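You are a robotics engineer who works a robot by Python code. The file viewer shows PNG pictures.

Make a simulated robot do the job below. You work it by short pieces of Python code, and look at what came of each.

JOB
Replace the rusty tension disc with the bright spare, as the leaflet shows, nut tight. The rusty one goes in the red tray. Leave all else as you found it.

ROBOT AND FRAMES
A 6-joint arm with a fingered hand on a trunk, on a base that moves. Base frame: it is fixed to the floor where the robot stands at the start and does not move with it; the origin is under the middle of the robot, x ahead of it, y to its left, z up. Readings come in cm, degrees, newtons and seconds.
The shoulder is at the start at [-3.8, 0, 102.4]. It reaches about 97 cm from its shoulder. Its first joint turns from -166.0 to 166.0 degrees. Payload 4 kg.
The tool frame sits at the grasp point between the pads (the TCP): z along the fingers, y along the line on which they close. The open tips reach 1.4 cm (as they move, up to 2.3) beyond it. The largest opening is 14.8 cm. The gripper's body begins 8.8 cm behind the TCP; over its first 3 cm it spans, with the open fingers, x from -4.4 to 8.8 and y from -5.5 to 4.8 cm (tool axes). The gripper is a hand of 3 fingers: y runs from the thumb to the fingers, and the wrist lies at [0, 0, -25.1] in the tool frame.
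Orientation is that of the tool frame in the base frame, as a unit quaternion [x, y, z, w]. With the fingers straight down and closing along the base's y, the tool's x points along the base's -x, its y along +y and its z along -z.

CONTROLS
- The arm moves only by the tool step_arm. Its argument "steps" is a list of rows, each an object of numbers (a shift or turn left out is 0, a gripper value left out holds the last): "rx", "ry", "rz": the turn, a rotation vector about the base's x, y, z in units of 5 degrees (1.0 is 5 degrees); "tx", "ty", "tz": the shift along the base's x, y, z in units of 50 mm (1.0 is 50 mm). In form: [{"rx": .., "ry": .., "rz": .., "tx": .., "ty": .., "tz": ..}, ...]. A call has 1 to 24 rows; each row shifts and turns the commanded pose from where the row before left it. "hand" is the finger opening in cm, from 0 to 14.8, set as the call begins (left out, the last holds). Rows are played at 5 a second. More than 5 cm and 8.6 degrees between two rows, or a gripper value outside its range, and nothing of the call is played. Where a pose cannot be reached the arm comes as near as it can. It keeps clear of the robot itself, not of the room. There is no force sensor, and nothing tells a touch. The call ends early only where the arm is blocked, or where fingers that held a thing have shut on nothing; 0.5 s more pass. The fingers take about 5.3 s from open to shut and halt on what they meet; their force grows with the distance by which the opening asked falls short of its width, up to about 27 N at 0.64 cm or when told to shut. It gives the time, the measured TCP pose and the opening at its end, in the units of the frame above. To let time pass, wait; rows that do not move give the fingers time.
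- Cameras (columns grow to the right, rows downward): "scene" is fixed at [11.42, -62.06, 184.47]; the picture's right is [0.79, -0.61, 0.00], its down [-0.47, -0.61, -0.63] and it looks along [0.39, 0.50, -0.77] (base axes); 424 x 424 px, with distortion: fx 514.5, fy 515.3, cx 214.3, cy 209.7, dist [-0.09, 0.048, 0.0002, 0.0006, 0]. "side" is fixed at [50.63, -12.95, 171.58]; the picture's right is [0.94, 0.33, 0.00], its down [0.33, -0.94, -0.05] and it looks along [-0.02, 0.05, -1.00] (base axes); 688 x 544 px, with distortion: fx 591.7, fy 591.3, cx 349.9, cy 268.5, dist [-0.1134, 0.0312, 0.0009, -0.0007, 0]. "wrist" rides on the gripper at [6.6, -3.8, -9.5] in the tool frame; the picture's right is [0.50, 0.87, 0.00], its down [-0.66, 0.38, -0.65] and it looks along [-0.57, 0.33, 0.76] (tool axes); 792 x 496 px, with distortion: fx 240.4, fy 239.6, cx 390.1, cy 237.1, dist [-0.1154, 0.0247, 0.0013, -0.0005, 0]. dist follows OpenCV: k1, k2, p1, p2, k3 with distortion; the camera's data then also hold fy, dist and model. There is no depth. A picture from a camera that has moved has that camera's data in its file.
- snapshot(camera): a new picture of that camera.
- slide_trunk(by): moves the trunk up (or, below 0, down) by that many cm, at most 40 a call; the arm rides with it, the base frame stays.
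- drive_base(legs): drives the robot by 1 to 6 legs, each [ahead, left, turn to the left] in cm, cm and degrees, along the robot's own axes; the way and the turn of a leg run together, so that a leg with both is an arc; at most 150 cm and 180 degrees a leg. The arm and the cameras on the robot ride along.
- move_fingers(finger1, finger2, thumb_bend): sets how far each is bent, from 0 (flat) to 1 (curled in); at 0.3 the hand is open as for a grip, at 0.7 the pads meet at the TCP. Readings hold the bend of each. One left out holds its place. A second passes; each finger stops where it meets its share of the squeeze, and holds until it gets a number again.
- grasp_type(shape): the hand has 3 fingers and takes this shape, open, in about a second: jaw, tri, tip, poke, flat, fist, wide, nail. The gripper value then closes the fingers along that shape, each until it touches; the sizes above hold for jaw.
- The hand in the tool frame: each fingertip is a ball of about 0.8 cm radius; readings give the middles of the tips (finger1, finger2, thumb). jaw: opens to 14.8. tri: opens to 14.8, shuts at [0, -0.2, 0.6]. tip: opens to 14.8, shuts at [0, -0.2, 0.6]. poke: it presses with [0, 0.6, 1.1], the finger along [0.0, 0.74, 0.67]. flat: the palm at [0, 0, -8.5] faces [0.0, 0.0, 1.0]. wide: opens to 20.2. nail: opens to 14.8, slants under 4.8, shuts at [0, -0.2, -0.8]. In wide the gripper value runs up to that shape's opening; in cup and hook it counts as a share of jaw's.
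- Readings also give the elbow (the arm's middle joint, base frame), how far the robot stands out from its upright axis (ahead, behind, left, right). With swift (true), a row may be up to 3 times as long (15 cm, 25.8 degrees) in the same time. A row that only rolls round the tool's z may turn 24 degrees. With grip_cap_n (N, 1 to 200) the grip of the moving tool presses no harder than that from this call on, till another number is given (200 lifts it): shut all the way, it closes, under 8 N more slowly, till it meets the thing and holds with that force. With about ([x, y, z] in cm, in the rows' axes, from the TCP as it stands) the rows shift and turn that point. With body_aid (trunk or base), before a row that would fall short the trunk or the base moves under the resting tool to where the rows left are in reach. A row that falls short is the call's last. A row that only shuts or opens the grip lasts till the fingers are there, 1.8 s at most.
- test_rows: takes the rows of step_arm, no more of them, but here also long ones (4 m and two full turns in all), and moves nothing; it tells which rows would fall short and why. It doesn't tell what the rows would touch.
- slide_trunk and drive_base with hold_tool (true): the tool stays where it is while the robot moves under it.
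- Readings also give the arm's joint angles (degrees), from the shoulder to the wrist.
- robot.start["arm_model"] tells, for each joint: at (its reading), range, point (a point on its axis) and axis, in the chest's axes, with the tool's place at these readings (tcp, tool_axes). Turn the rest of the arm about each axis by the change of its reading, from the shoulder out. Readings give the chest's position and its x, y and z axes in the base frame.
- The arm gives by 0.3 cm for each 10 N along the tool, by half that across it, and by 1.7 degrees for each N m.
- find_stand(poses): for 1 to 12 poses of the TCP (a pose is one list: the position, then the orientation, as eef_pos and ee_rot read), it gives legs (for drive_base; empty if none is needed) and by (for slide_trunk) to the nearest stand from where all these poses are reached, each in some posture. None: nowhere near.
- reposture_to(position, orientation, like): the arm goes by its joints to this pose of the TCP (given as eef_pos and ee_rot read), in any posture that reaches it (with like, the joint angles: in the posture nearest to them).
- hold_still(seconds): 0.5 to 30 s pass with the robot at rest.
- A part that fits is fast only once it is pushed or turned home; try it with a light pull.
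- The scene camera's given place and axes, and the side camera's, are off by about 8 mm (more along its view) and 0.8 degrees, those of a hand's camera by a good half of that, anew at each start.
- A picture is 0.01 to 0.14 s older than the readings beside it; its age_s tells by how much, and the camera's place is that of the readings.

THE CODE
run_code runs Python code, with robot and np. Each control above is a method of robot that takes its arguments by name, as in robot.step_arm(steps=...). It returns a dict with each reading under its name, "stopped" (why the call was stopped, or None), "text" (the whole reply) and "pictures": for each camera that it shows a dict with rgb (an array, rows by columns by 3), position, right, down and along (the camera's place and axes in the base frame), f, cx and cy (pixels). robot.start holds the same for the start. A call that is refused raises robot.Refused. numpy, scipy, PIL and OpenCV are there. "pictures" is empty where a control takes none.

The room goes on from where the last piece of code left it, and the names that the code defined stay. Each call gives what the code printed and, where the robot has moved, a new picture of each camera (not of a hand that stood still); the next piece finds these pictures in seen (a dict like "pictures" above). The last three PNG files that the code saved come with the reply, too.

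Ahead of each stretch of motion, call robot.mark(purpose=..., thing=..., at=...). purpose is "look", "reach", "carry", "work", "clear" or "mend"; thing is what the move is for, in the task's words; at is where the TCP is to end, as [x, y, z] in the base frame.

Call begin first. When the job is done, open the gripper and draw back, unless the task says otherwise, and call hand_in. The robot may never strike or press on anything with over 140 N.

Request:
begin()

```text
The code runs in /workdir/runs/start0.
clock: 0.0
eef_pos: [39.0, 10.38, 104.31]
ee_rot: [0.0, 1.0, 0.001, 0.0]
finger_gap: 14.8
shape: jaw
bend: [0.3, 0.3, 0.3]
fingertips: [[7.07, 4.08, 0.62], [-7.13, 4.19, 0.57], [-0.03, -8.19, 0.58]]
joint angles: [-15.6, 0.0, 0.0, 101.2, -3.1, 68.4, -73.5]
elbow: [6.84, 0.96, 138.5]
trunk travel left (down, up): [-17.4, 14.3]
robot x, y, heading: [0.16, -0.16, -0.0]
stands out: [47.3, 31.3, 35.6, 26.0]
chest position: [-6.75, 0.06, 102.92]
chest axes: [[0.9822, 0.0, -0.1879], [0.0, 1.0, 0.0], [0.1879, 0.0, 0.9822]]
at 0 s; pictures: scene, wrist, side
```

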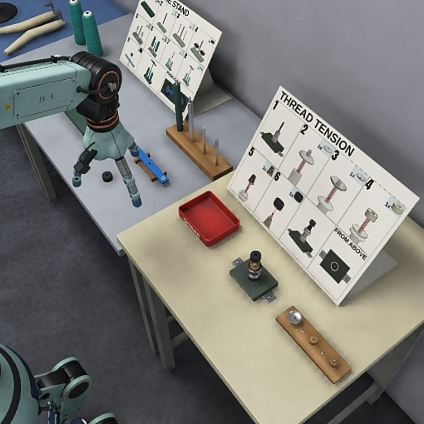

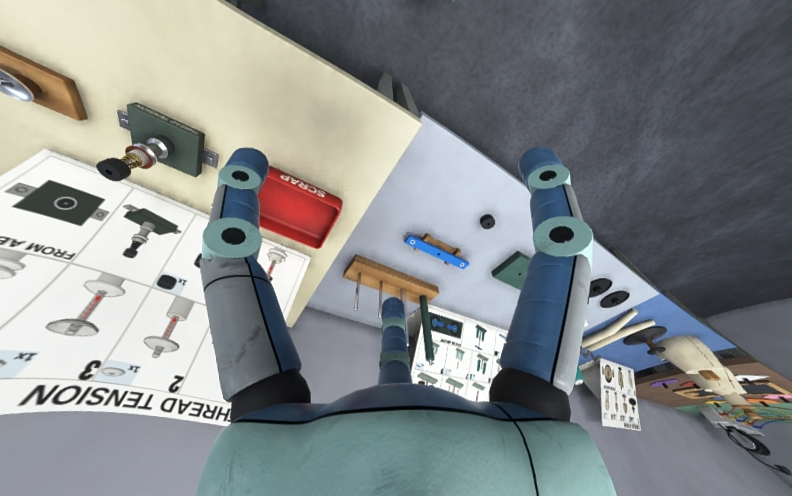

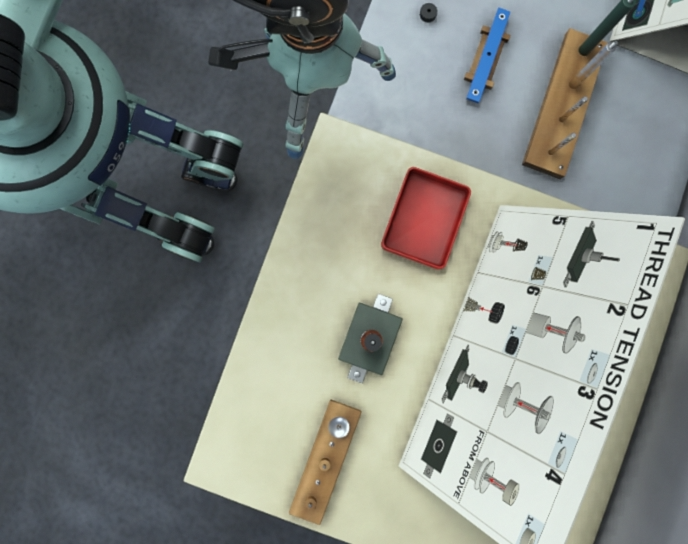

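```python
import cv2, json
from PIL import Image
S=robot.start
print({k:v for k,v in S.items() if k not in ('pictures',)})
for c,p in S['pictures'].items():
    print(c,{k:v for k,v in p.items() if k!='rgb'})
def crop(img,x0,y0,x1,y1,s,name,rot=0):
    im=Image.fromarray(img[y0:y1,x0:x1]).resize((int((x1-x0)*s),int((y1-y0)*s)),Image.LANCZOS)
    if rot: im=im.rotate(rot,expand=True)
    im.save(name)
P=S['pictures']
crop(P['scene']['rgb'],210,70,424,320,5,'a.png')
crop(P['side']['rgb'],390,190,688,544,4,'b.png',90)
crop(P['wrist']['rgb'],0,30,340,440,3,'c.png',180)
```

```text
{'stopped': None, 'text': 'clock: 0.0\neef_pos: [39.0, 10.38, 104.31]\nee_rot: [0.0, 1.0, 0.001, 0.0]\nfinger_gap: 14.8\nshape: jaw\nbend: [0.3, 0.3, 0.3]\nfingertips: [[7.07, 4.08, 0.62], [-7.13, 4.19, 0.57], [-0.03, -8.19, 0.58]]\njoint angles: [-15.6, 0.0, 0.0, 101.2, -3.1, 68.4, -73.5]\nelbow: [6.84, 0.96, 138.5]\ntrunk travel left (down, up): [-17.4, 14.3]\nrobot x, y, heading: [0.16, -0.16, -0.0]\nstands out: [47.3, 31.3, 35.6, 26.0]\nchest position: [-6.75, 0.06, 102.92]\nchest axes: [[0.9822, 0.0, -0.1879], [0.0, 1.0, 0.0], [0.1879, 0.0, 0.9822]]', 'clock': 0.0, 'eef_pos': [39.0, 10.38, 104.31], 'ee_rot': [0.0, 1.0, 0.001, 0.0], 'finger_gap': 14.8, 'shape': 'jaw', 'bend': [0.3, 0.3, 0.3], 'fingertips': [[7.07, 4.08, 0.62], [-7.13, 4.19, 0.57], [-0.03, -8.19, 0.58]], 'joint angles': [-15.6, 0.0, 0.0, 101.2, -3.1, 68.4, -73.5], 'elbow': [6.84, 0.96, 138.5], 'trunk travel left (down, up)': [-17.4, 14.3], 'robot x, y, heading': [0.16, -0.16, -0.0], 'stands out': [47.3, 31.3, 35.6, 26.0], 'chest position': [-6.75, 0.06, 102.92], 'chest axes': [[0.9822, 0.0, -0.1879], [0.0, 1.0, 0.0], [0.1879, 0.0, 0.9822]], 'arm_model': {'at': [-15.63, 0.0, 0.0, 101.15, -3.12, 68.43, -73.48], 'range': [[-164.0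, 164.0], [-84.0, 118.0], [0.0, 0.0], [2.0, 147.0], [-164.0, 164.0], [-115.0, 115.0], [-172.0, 172.0]], 'point': [[3.0, 0.0, -16.75], [3.0, 0.0, 0.0], [3.0, 0.0, 11.23], [6.66, 1.02, 37.44], [17.82, 4.15, 39.03], [40.02, 10.36, 34.48], [41.34, 10.36, 27.61]], 'axis': [[0.0, 0.0, -1.0], [-0.2694, 0.963, 0.0], [0.0, 0.0, 0.0], [-0.2694, 0.963, 0.0], [0.9448, 0.2643, -0.1934], [-0.2791, 0.9588, -0.0534], [0.188, 0.0, -0.9822]], 'slides': [False, False, False, False, False, False, False], 'tcp': [44.74, 10.36, 9.86], 'tool_axes': [[-0.9822, 0.0001, -0.188], [0.0001, 1.0, 0.0], [0.188, 0.0, -0.9822]]}}
scene {'position': array([ 11.42, -62.06, 184.47]), 'right': array([ 0.7906, -0.6123,  0.    ]), 'down': array([-0.4738, -0.6119, -0.6333]), 'along': array([ 0.3878,  0.5007, -0.7739]), 'f': 514.5, 'cx': 214.3, 'cy': 209.7, 'fy': 515.3, 'dist': array([-0.09  ,  0.048 ,  0.0002,  0.0006,  0.    ]), 'model': 'radial', 'age_s': 0.11}
wrist {'position': array([ 32.5 ,   6.6 , 113.74]), 'right': array([-0.4995,  0.8663,  0.0014]), 'down': array([0.6559, 0.3772, 0.6539]), 'along': array([ 0.566 ,  0.3275, -0.7566]), 'f': 240.4, 'cx': 390.1, 'cy': 237.1, 'fy': 239.6, 'dist': array([-0.1154,  0.0247,  0.0013, -0.0005,  0.    ]), 'model': 'radial', 'age_s': 0.11}
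side {'position': array([ 50.63, -12.95, 171.58]), 'right': array([0.944, 0.33 , 0.   ]), 'down': array([ 0.3295, -0.9427, -0.053 ]), 'along': array([-0.0175,  0.05  , -0.9986]), 'f': 591.7, 'cx': 349.9, 'cy': 268.5, 'fy': 591.3, 'dist': array([-0.1134,  0.0312,  0.0009, -0.0007,  0.    ]), 'model': 'radial', 'age_s': 0.087}
at 0 s; pictures: a.png, b.png, c.png
```

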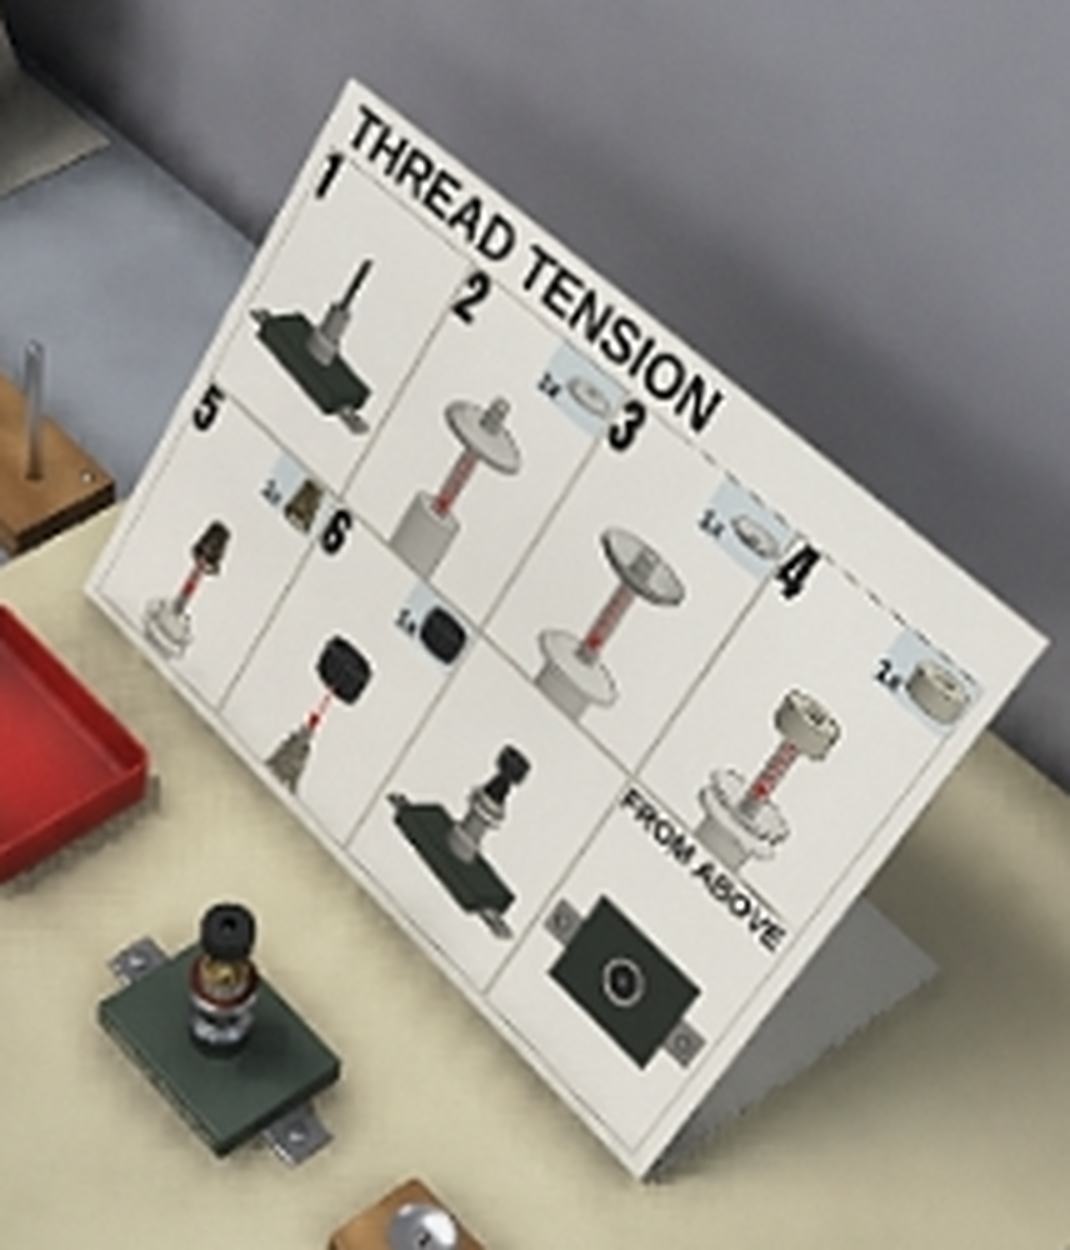

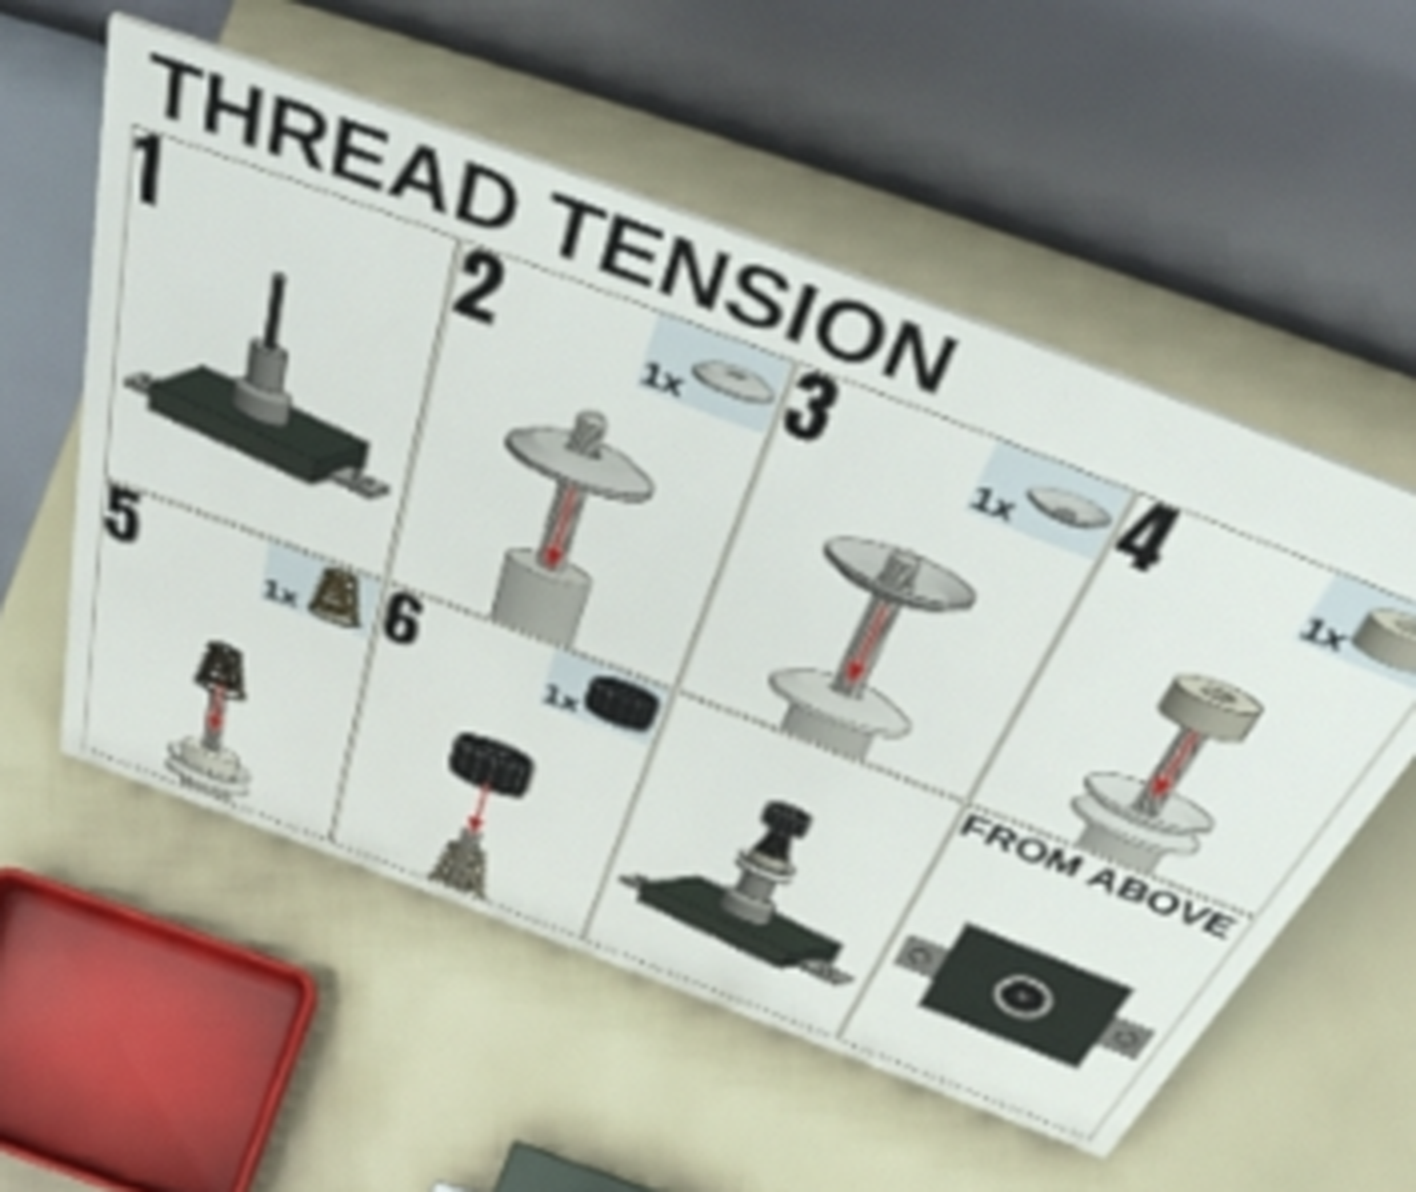

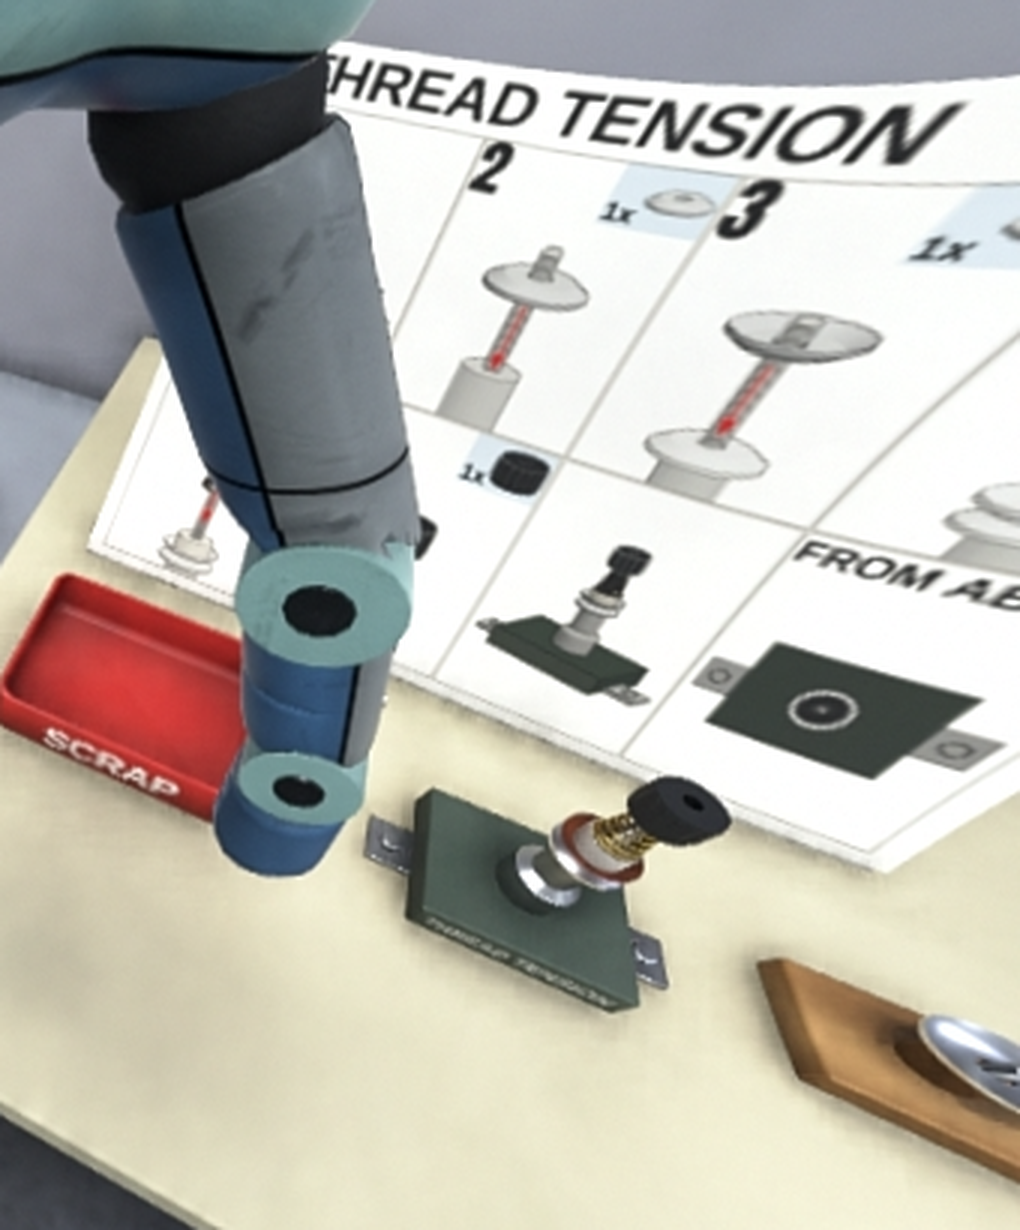

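```python
crop(P['scene']['rgb'],220,240,360,390,8,'a.png')
crop(P['side']['rgb'],280,285,420,530,6,'b.png')
crop(P['wrist']['rgb'],0,40,230,200,6,'c.png',180)
```

```text
at 0 s; pictures: a.png, b.png, c.png
```

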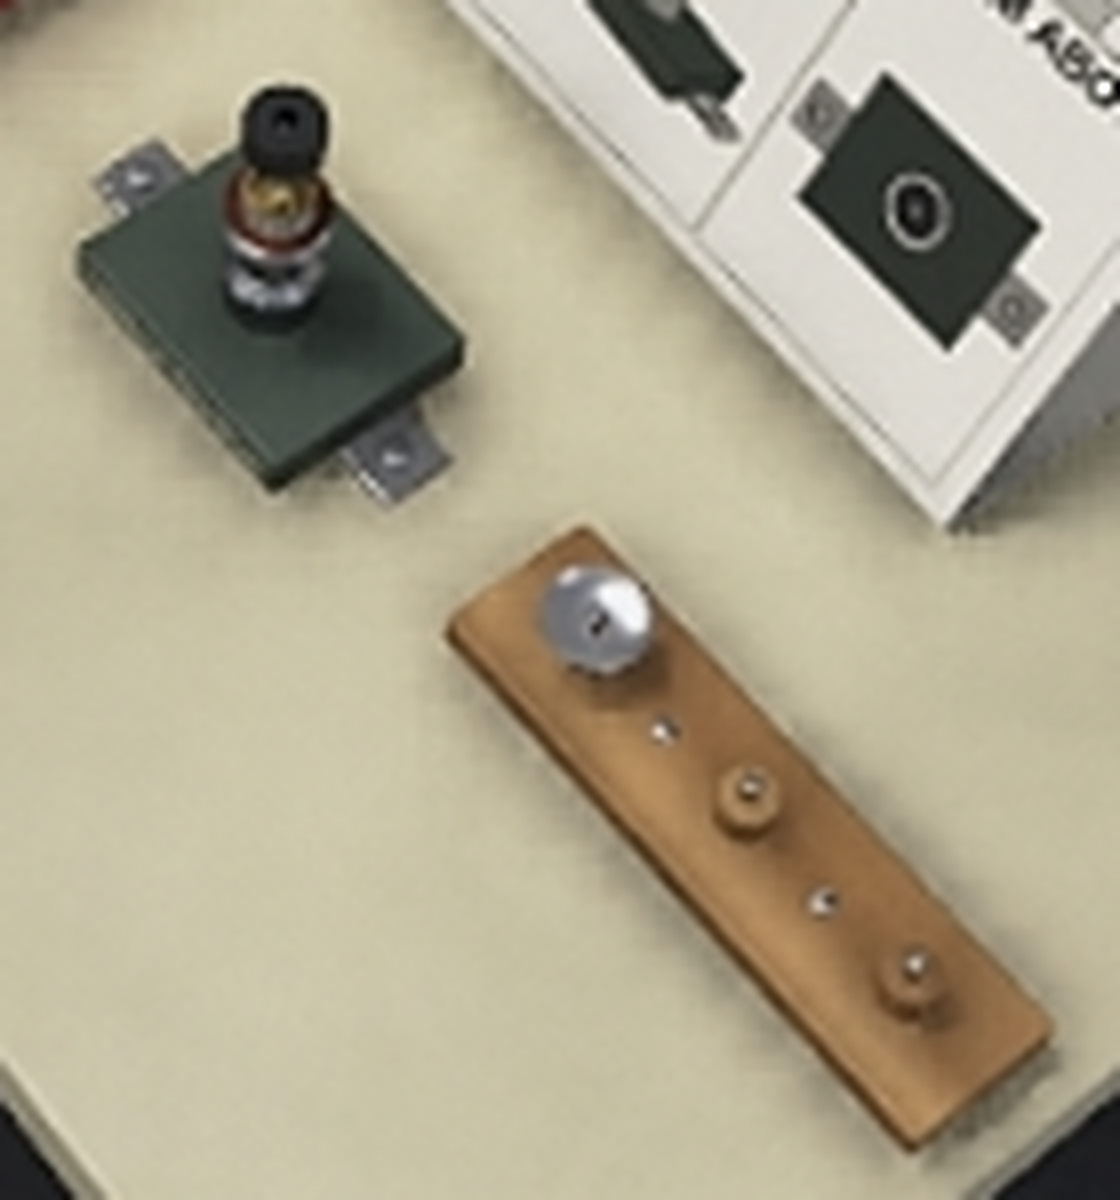

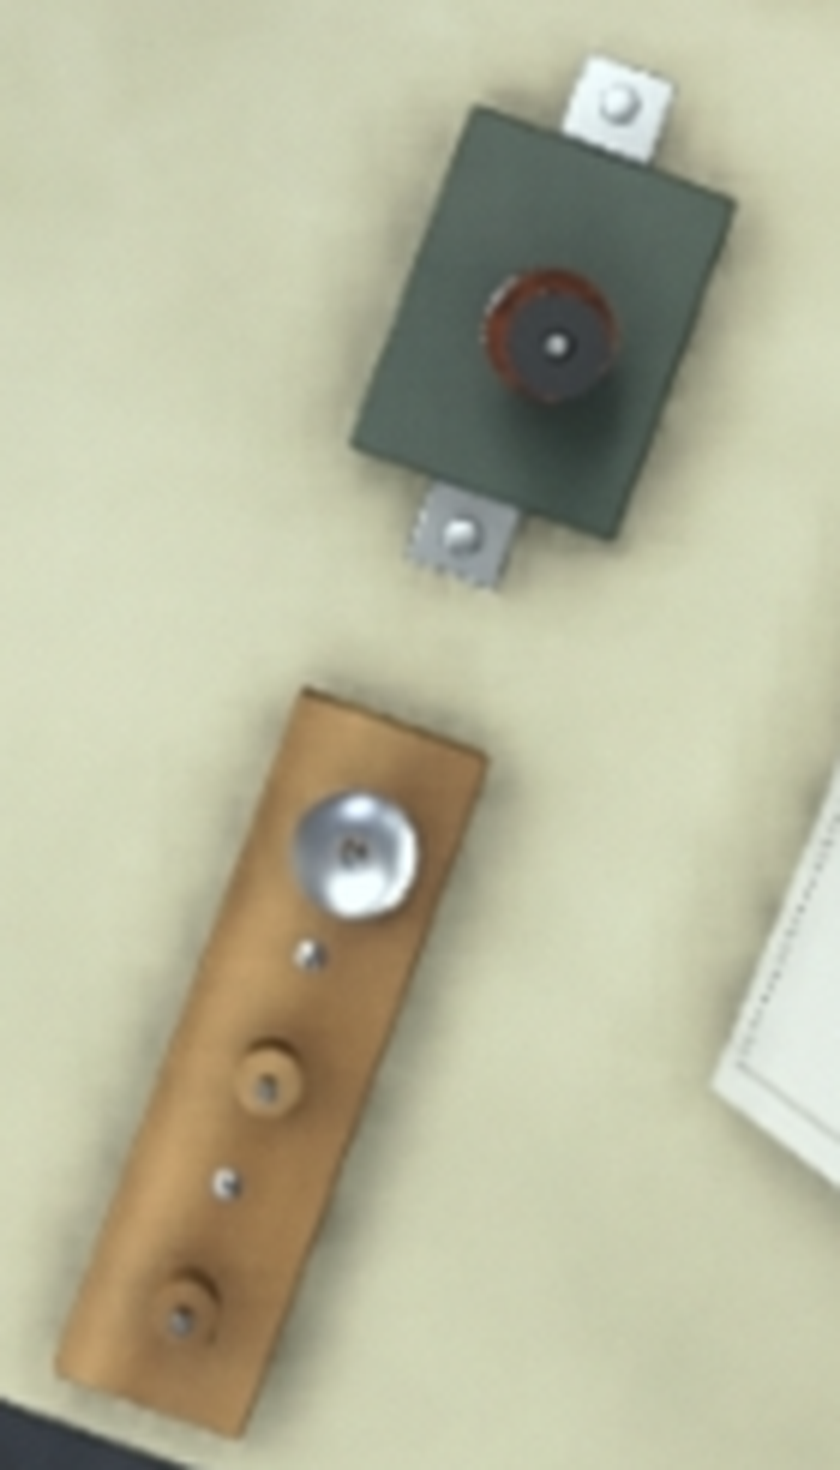

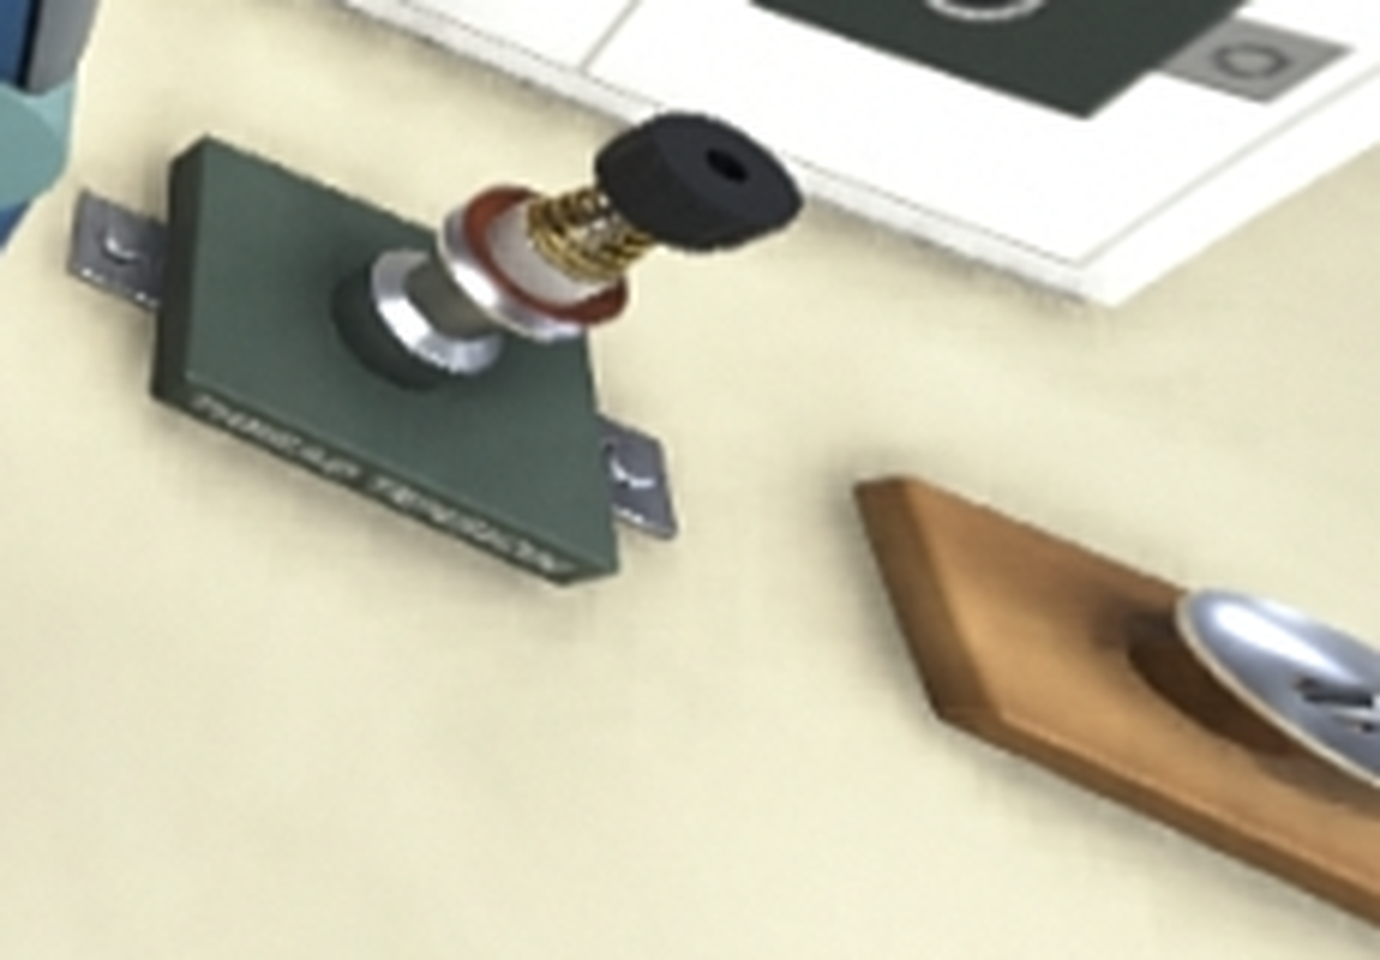

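```python
from scipy.spatial.transform import Rotation as R
from scipy.optimize import least_squares
def K(c): return np.array([[c['f'],0,c['cx']],[0,c['fy'],c['cy']],[0,0,1.]])
def Rm(c):
    M=np.array([c['right'],c['down'],c['along']],float)
    u,s,vt=np.linalg.svd(M); return u@vt
def ray(c,u,v):
    n=cv2.undistortPointsIter(np.array([[[u,v]]],float),K(c),np.array(c['dist'],float),None,None,(3,100,1e-9))[0,0]
    d=Rm(c).T@np.array([n[0],n[1],1]); return np.array(c['position'],float),d/np.linalg.norm(d)
def proj(c,X):
    X=np.atleast_2d(np.array(X,float)); Y=(X-np.array(c['position']))@Rm(c).T
    p,_=cv2.projectPoints(Y,np.zeros(3),np.zeros(3),K(c),np.array(c['dist'],float)); return p[:,0]
def tri(obs):
    A=np.zeros((3,3));b=np.zeros(3);rs=[]
    for c,u,v in obs:
        o,d=ray(c,u,v);M=np.eye(3)-np.outer(d,d);A+=M;b+=M@o;rs.append((o,M))
    X=np.linalg.solve(A,b); return X,[round(float(np.linalg.norm(M@(X-o))),2) for o,M in rs]
def onz(c,u,v,z):
    o,d=ray(c,u,v); return o+d*(z-o[2])/d[2]
sc,sd,wr=P['scene'],P['side'],P['wrist']
A=lambda x,y:(sc,220+x/8-.5,240+y/8-.5)
B=lambda x,y:(sd,280+x/6-.5,285+y/6-.5)
C=lambda x,y:(wr,230-x/6-.5,200-y/6-.5)
pts={'nut':[A(286,120),B(557,345),C(725,163)],
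'scr1':[A(138,180),B(619,104),C(122,240)],
'scr2':[A(394,457),B(461,535),C(630,465)],
'c_nl':[A(80,250),B(476,105),C(187,372)],
'c_nr':[A(272,470),B(351,443),C(615,570)],
'c_fr':[A(463,338),B(613,541)],
'c_fl':[B(737,203),C(208,137)],
'spare':[A(598,620),B(355,853)],
'peg2':[A(752,787),B(266,1088)],
'peg3':[A(917,965),B(180,1322)],
'bs1':[A(664,731),B(310,955)],
'bs2':[A(823,901),B(227,1184)],
'b_nl':[A(448,620),B(303,693),C(1000,720)],
'b_fl':[A(585,524),B(489,762),C(912,478)],
'tcorner':[(sc,117.5,235.5),(sd,321,113),(wr,421,122)],
}
np.set_printoptions(precision=2,suppress=True)
for k,o in pts.items():
    print(k,*tri(o), tri(o[:2])[0] if len(o)>2 else '', tri(o[1:])[0] if len(o)>2 else '')
```

```text
nut [ 56.68 -16.92  90.94] [0.9, 1.35, 0.88] [ 55.87 -17.72  93.21] [ 56.07 -16.6   91.09]
scr1 [ 56.65 -11.09  81.19] [0.88, 1.29, 0.92] [ 55.87 -12.08  83.63] [ 56.04 -10.79  81.56]
scr2 [ 56.52 -22.87  81.04] [0.84, 1.31, 0.85] [ 55.75 -23.47  83.29] [ 55.99 -22.54  81.27]
c_nl [ 53.28 -12.37  82.07] [0.95, 1.34, 0.89] [ 52.58 -13.32  84.58] [ 52.67 -12.05  82.39]
c_nr [ 53.11 -21.44  81.95] [0.84, 1.33, 0.86] [ 52.39 -22.1   84.34] [ 52.62 -21.19  82.05]
c_fr [ 59.26 -22.26  84.5 ] [0.78, 0.78]  
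c_fl [ 59.55 -12.23  82.36] [0.93, 0.93]  
spare [ 55.79 -31.35  85.39] [0.79, 0.79]  
peg2 [ 55.61 -37.42  85.48] [0.76, 0.76]  
peg3 [ 55.52 -43.54  85.41] [0.74, 0.74]  
bs1 [ 55.63 -34.4   83.86] [0.77, 0.77]  
bs2 [ 55.58 -40.46  83.79] [0.76, 0.76]  
b_nl [ 54.05 -27.9   81.45] [0.87, 1.31, 0.8] [ 53.33 -28.36  83.82] [ 53.58 -27.68  81.44]
b_fl [ 59.06 -28.02  81.54] [0.88, 1.3, 0.8] [ 58.25 -28.48  83.77] [ 58.51 -27.7   81.69]
tcorner [37.72 13.02 82.36] [1.22, 0.84, 0.99] [37.73 11.74 83.89] [37.21 13.02 83.8 ]
at 0 s; pictures: none, as the robot has not moved
```

```python
crop(P['side']['rgb'],200,0,420,180,5,'a.png')
crop(P['scene']['rgb'],50,110,170,220,8,'b.png')
def T_of(r): return np.array(r['eef_pos'],float),R.from_quat(r['ee_rot'])
p0,R0=T_of(S)
tips=p0+R0.apply(S['fingertips'])
print(tips)
for n,c in P.items(): print(n,proj(c,tips))
lf={'bl':[(sc,210+85/5,70+595/5),(sd,688-750/4,190+62/4)],'br':[(sc,210+640/5,70+1180/5),(sd,688-1158/4,190+1105/4)],
'tl':[(sc,210+352/5,70+78/5),(sd,688-14/4,190+112/4)]}
for k,o in lf.items(): print(k,tri(o))
for uv in [(410,167),(471,188),(443,270),(381,248)]: print(onz(sd,*uv,83.5))
print(robot.test_rows(steps=[{'tx':17.3/5,'ty':-27.3/5,'tz':-6/5,'rz':-265/5},{'tz':-8/5},{'rz':330/5}])['text'])
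```

```text
[[ 31.93  14.46 103.7 ]
 [ 46.13  14.57 103.75]
 [ 39.03   2.19 103.71]]
scene [[ 70.47 184.38]
 [126.96 154.85]
 [129.02 203.59]]
wrist [[550.96 147.26]
 [391.2  308.95]
 [228.33 147.91]]
side [[278.01  31.77]
 [390.6   67.8 ]
 [298.94 144.55]]
bl (array([68.17,  7.36, 83.56]), [0.97, 0.97])
br (array([ 66.42, -34.62,  82.79]), [0.86, 0.86])
tl (array([ 83.  ,   6.78, 110.02]), [1.05, 1.05])
[52.59  8.98 83.5 ]
[62.36  9.03 83.5 ]
[62.3  -4.16 83.5 ]
[52.46 -4.11 83.5 ]
every row is in reach
fingertips at the last pose, as now bent (base frame): [[49.6, -21.6, 89.6], [55.6, -8.8, 89.6], [63.8, -20.4, 89.6]]
at 0 s; pictures: scene, wrist, side, a.png, b.png
```

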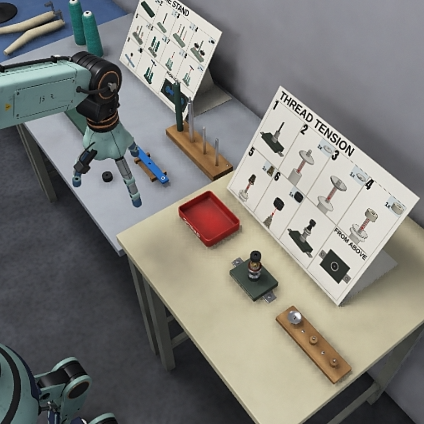

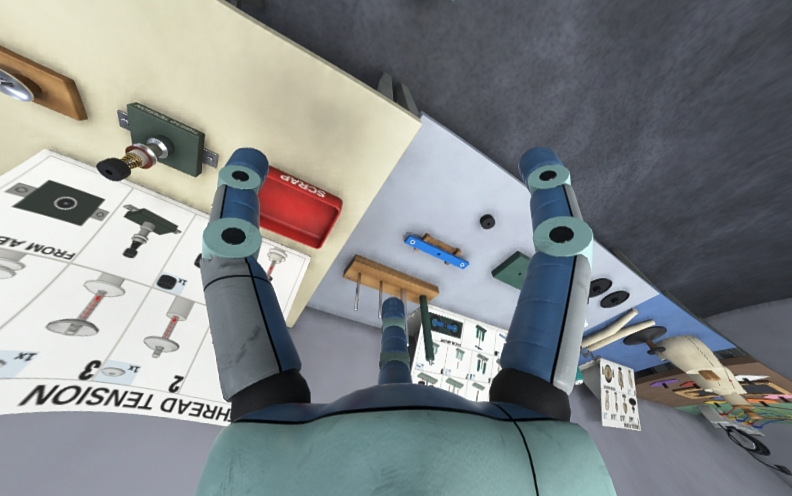

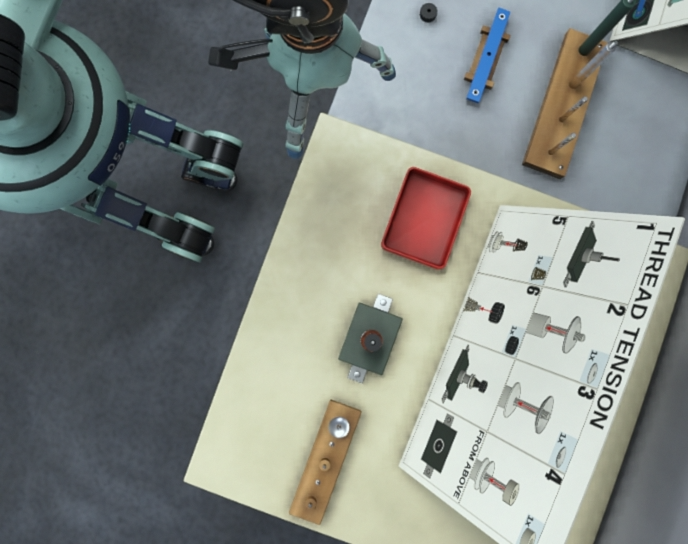

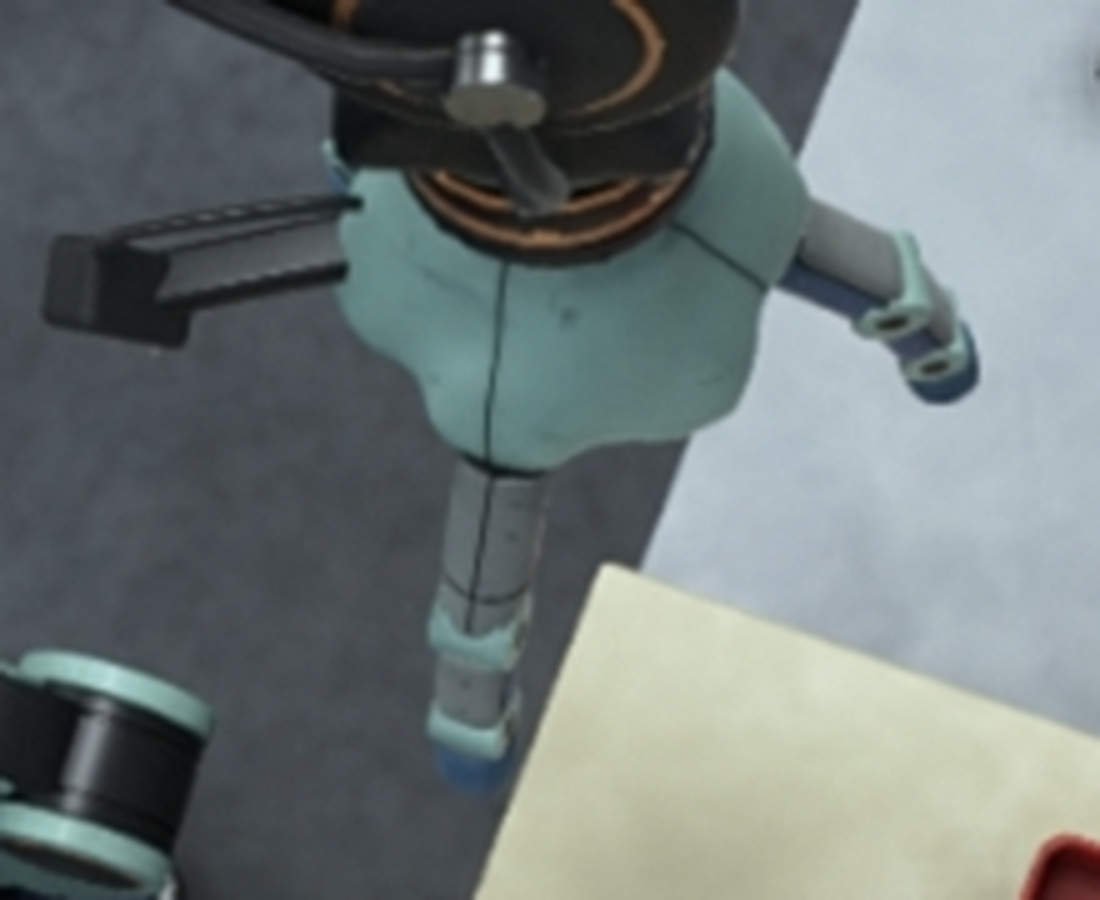

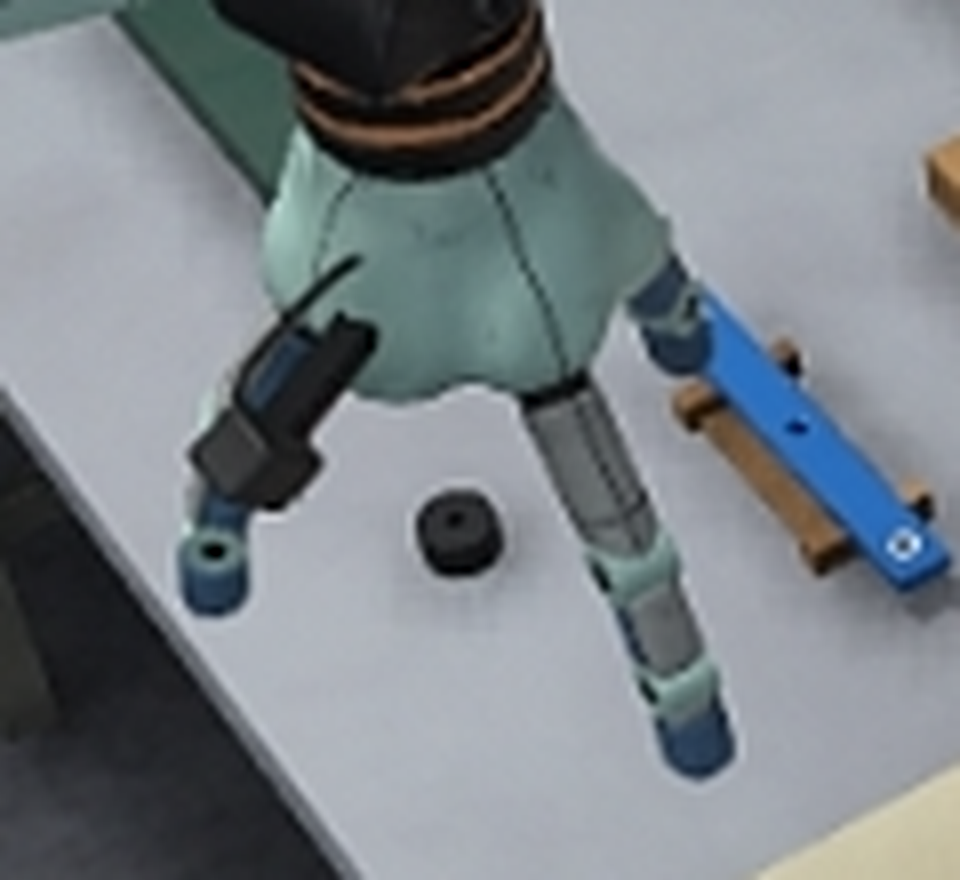

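```python
LOG=[S]
def yaw_of(r):
    x=R.from_quat(r['ee_rot']).apply([1,0,0]); return np.degrees(np.arctan2(-x[1],-x[0]))
cmd={'p':np.array(S['eef_pos'],float),'yaw':0.0}
def show(r):
    Rr=R.from_quat(r['ee_rot'])
    print('#',len(LOG)-1,'t',r['clock'],'pos',r['eef_pos'],'cmd',cmd['p'],'yaw %.1f/%.1f'%(yaw_of(r),cmd['yaw']),'zax',np.round(Rr.apply([0,0,1])[:2]*57.3,2),'gap',r['finger_gap'],'stop',r['stopped'])
    print('   tips',r['fingertips'],'bend',r['bend'],'J',r['joint angles'],'chest',r['chest position'])
def rows_to(p,yaw,p0,y0,v=3.0,w=8.0,n=None):
    d=np.array(p,float)-p0; dy=yaw-y0
    if n is None: n=max(1,int(np.ceil(max(np.linalg.norm(d)/v,abs(dy)/w)-1e-9)))
    return [{'tx':d[0]/n/5,'ty':d[1]/n/5,'tz':d[2]/n/5,'rz':dy/n/5} for _ in range(n)]
def path(wps,pre=0,post=0,**kw):
    rows=[{} for _ in range(pre)];p0=cmd['p'].copy();y0=cmd['yaw']
    for wp in wps:
        p=p0 if wp.get('p') is None else np.array(wp['p'],float); y=wp.get('yaw',y0)
        rows+=rows_to(p,y,p0,y0,wp.get('v',3.0),wp.get('w',8.0),wp.get('n')); p0,y0=p,y
    rows+=[{} for _ in range(post)]
    rows=[{k:float(v) for k,v in q.items()} or {'tx':0.0} for q in rows]
    assert len(rows)<=24,len(rows)
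    r=robot.step_arm(steps=rows,**kw); cmd['p']=p0.copy();cmd['yaw']=y0
    LOG.append(r);show(r);return r
robot.mark(purpose='reach',thing='nut',at=[56.3,-17,91.5])
r=path([{'p':[48,-4,102],'yaw':-80}],hand=5.0)
print(r['text'],r['pictures'].keys())
r=path([{'p':[54,-13.5,99.5],'yaw':-170}])
r=path([{'p':[56.3,-17,97],'yaw':-260}])
for i,n in zip((1,2),'ab'): Image.fromarray(LOG[i]['pictures']['wrist']['rgb']).save(n+'.png')
```

```text
# 1 t 2.5 pos [48.09, -4.13, 101.87] cmd [ 48.  -4. 102.] yaw -80.0/-80.0 zax [-0.18  0.15] gap 4.94 stop None
   tips [[2.82, 1.61, 0.69], [-2.81, 1.67, 0.6], [-0.07, -3.33, 0.63]] bend [0.57, 0.57, 0.57] J [5.2, 12.8, 0.0, 86.4, 1.2, 70.3, -15.5] chest [-6.75, 0.07, 102.92]
clock: 2.5
eef_pos: [48.09, -4.13, 101.87]
ee_rot: [0.643, 0.766, 0.0, -0.002]
finger_gap: 4.94
shape: jaw
bend: [0.57, 0.57, 0.57]
fingertips: [[2.82, 1.61, 0.69], [-2.81, 1.67, 0.6], [-0.07, -3.33, 0.63]]
joint angles: [5.2, 12.8, 0.0, 86.4, 1.2, 70.3, -15.5]
elbow: [14.63, -1.14, 135.19]
joints allow a turn about the tool's z of: [180.0, -150.0]
trunk travel left (down, up): [-17.4, 14.3]
robot x, y, heading: [0.16, -0.16, -0.0]
stands out: [53.4, 31.3, 35.6, 26.0]
chest position: [-6.75, 0.07, 102.92]
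chest axes: [[0.9822, 0.0, -0.1879], [0.0, 1.0, -0.0001], [0.1879, 0.0001, 0.9822]] dict_keys([])
# 2 t 5.4 pos [53.92, -13.63, 99.29] cmd [ 54.  -13.5  99.5] yaw -170.1/-170.0 zax [-0.13  0.22] gap 4.99 stop None
   tips [[2.87, 1.66, 0.62], [-2.81, 1.67, 0.6], [-0.07, -3.33, 0.63]] bend [0.56, 0.57, 0.57] J [14.5, 25.8, 0.0, 69.5, 3.0, 74.4, 65.0] chest [-6.75, 0.06, 102.92]
# 3 t 8.2 pos [56.41, -17.01, 96.82] cmd [ 56.3 -17.   97. ] yaw 100.1/-260.0 zax [0.13 0.34] gap 4.99 stop None
   tips [[2.87, 1.66, 0.62], [-2.81, 1.67, 0.6], [-0.07, -3.33, 0.63]] bend [0.56, 0.57, 0.57] J [17.1, 32.3, 0.0, 62.6, 3.5, 74.9, 152.2] chest [-6.74, 0.06, 102.92]
Traceback (most recent call last):
  File "code5", line 29, in <module>
    for i,n in zip((1,2),'ab'): Image.fromarray(LOG[i]['pictures']['wrist']['rgb']).save(n+'.png')
                                                ~~~~~~~~~~~~~~~~~~^^^^^^^^^
KeyError: 'wrist'
at 8 s; pictures: scene, wrist, side
```

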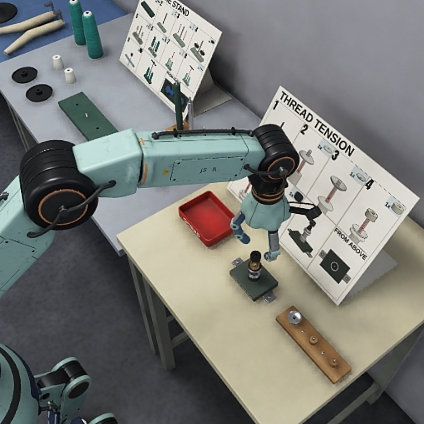

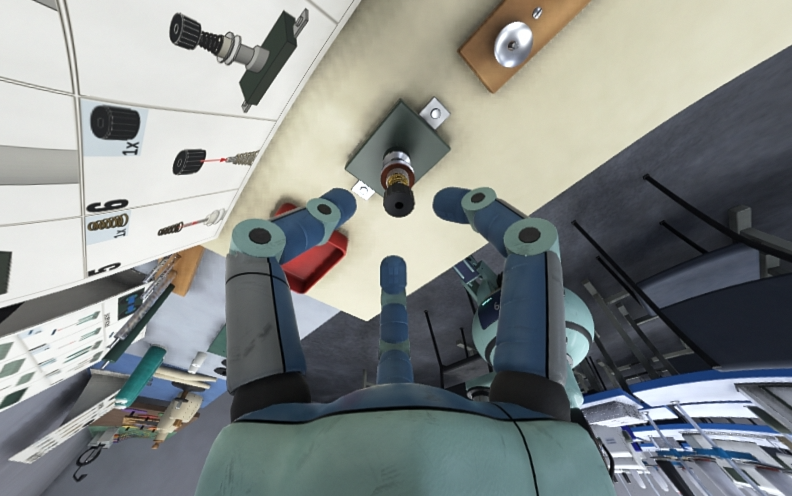

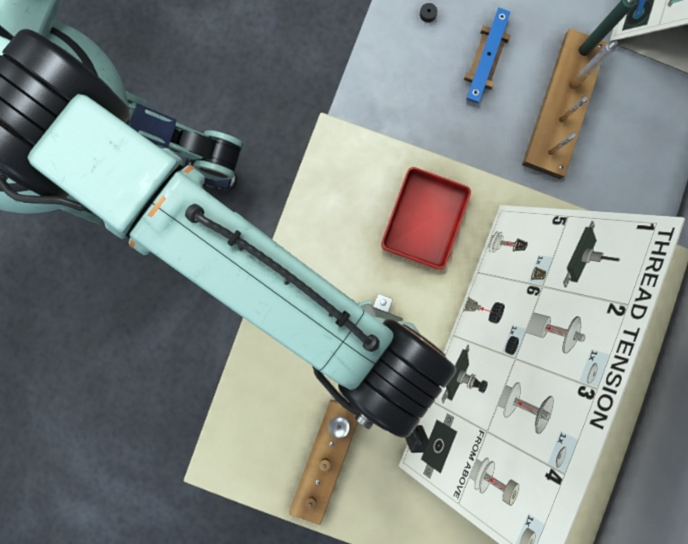

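```python
V={}
def snap(name,cams=('wrist',),n=3):
    out={}
    for c in cams:
        ims=[]
        for i in range(n):
            r=robot.snapshot(camera=c); ims.append(r['pictures'][c]['rgb'].astype(float))
        pc=dict(r['pictures'][c]); pc['rgb']=np.clip(np.mean(ims,0)+.5,0,255).astype(np.uint8); out[c]=pc
    out['r']=r if 'eef_pos' in r else LOG[-1]
    V[name]=out; return out
V['v0']={'wrist':P['wrist'],'scene':P['scene'],'side':P['side'],'r':S}
o=snap('v1',('wrist','scene'))
print(o['r']['text']); print({k:v for k,v in o['wrist'].items() if k!='rgb'})
crop(o['wrist']['rgb'],310,80,490,300,6,'a.png')
crop(o['wrist']['rgb'],440,0,620,110,7,'b.png')
crop(o['scene']['rgb'],210,190,330,310,8,'c.png')
```

```text
clock: 8.2
eef_pos: [56.41, -17.01, 96.82]
ee_rot: [0.767, -0.642, -0.001, -0.003]
finger_gap: 4.99
shape: jaw
bend: [0.56, 0.57, 0.57]
fingertips: [[2.87, 1.66, 0.62], [-2.81, 1.67, 0.6], [-0.07, -3.33, 0.63]]
joint angles: [17.1, 32.3, 0.0, 62.6, 3.5, 74.9, 152.2]
elbow: [23.73, -6.64, 127.33]
joints allow a turn about the tool's z of: [20.0, -320.0]
trunk travel left (down, up): [-17.4, 14.3]
robot x, y, heading: [0.16, -0.16, -0.0]
stands out: [63.6, 31.3, 35.6, 26.0]
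chest position: [-6.74, 0.06, 102.92]
chest axes: [[0.9822, 0.0, -0.1879], [0.0, 1.0, 0.0], [0.1879, 0.0, 0.9822]]
{'position': array([ 61.32, -22.74, 106.27]), 'right': array([-0.77, -0.64, -0.  ]), 'down': array([-0.49,  0.58,  0.66]), 'along': array([-0.42,  0.5 , -0.76]), 'f': 240.4, 'cx': 390.1, 'cy': 237.1, 'fy': 239.6, 'dist': array([-0.12,  0.02,  0.  , -0.  ,  0.  ]), 'model': 'radial', 'age_s': 0.094}
at 8 s; pictures: a.png, b.png, c.png
```

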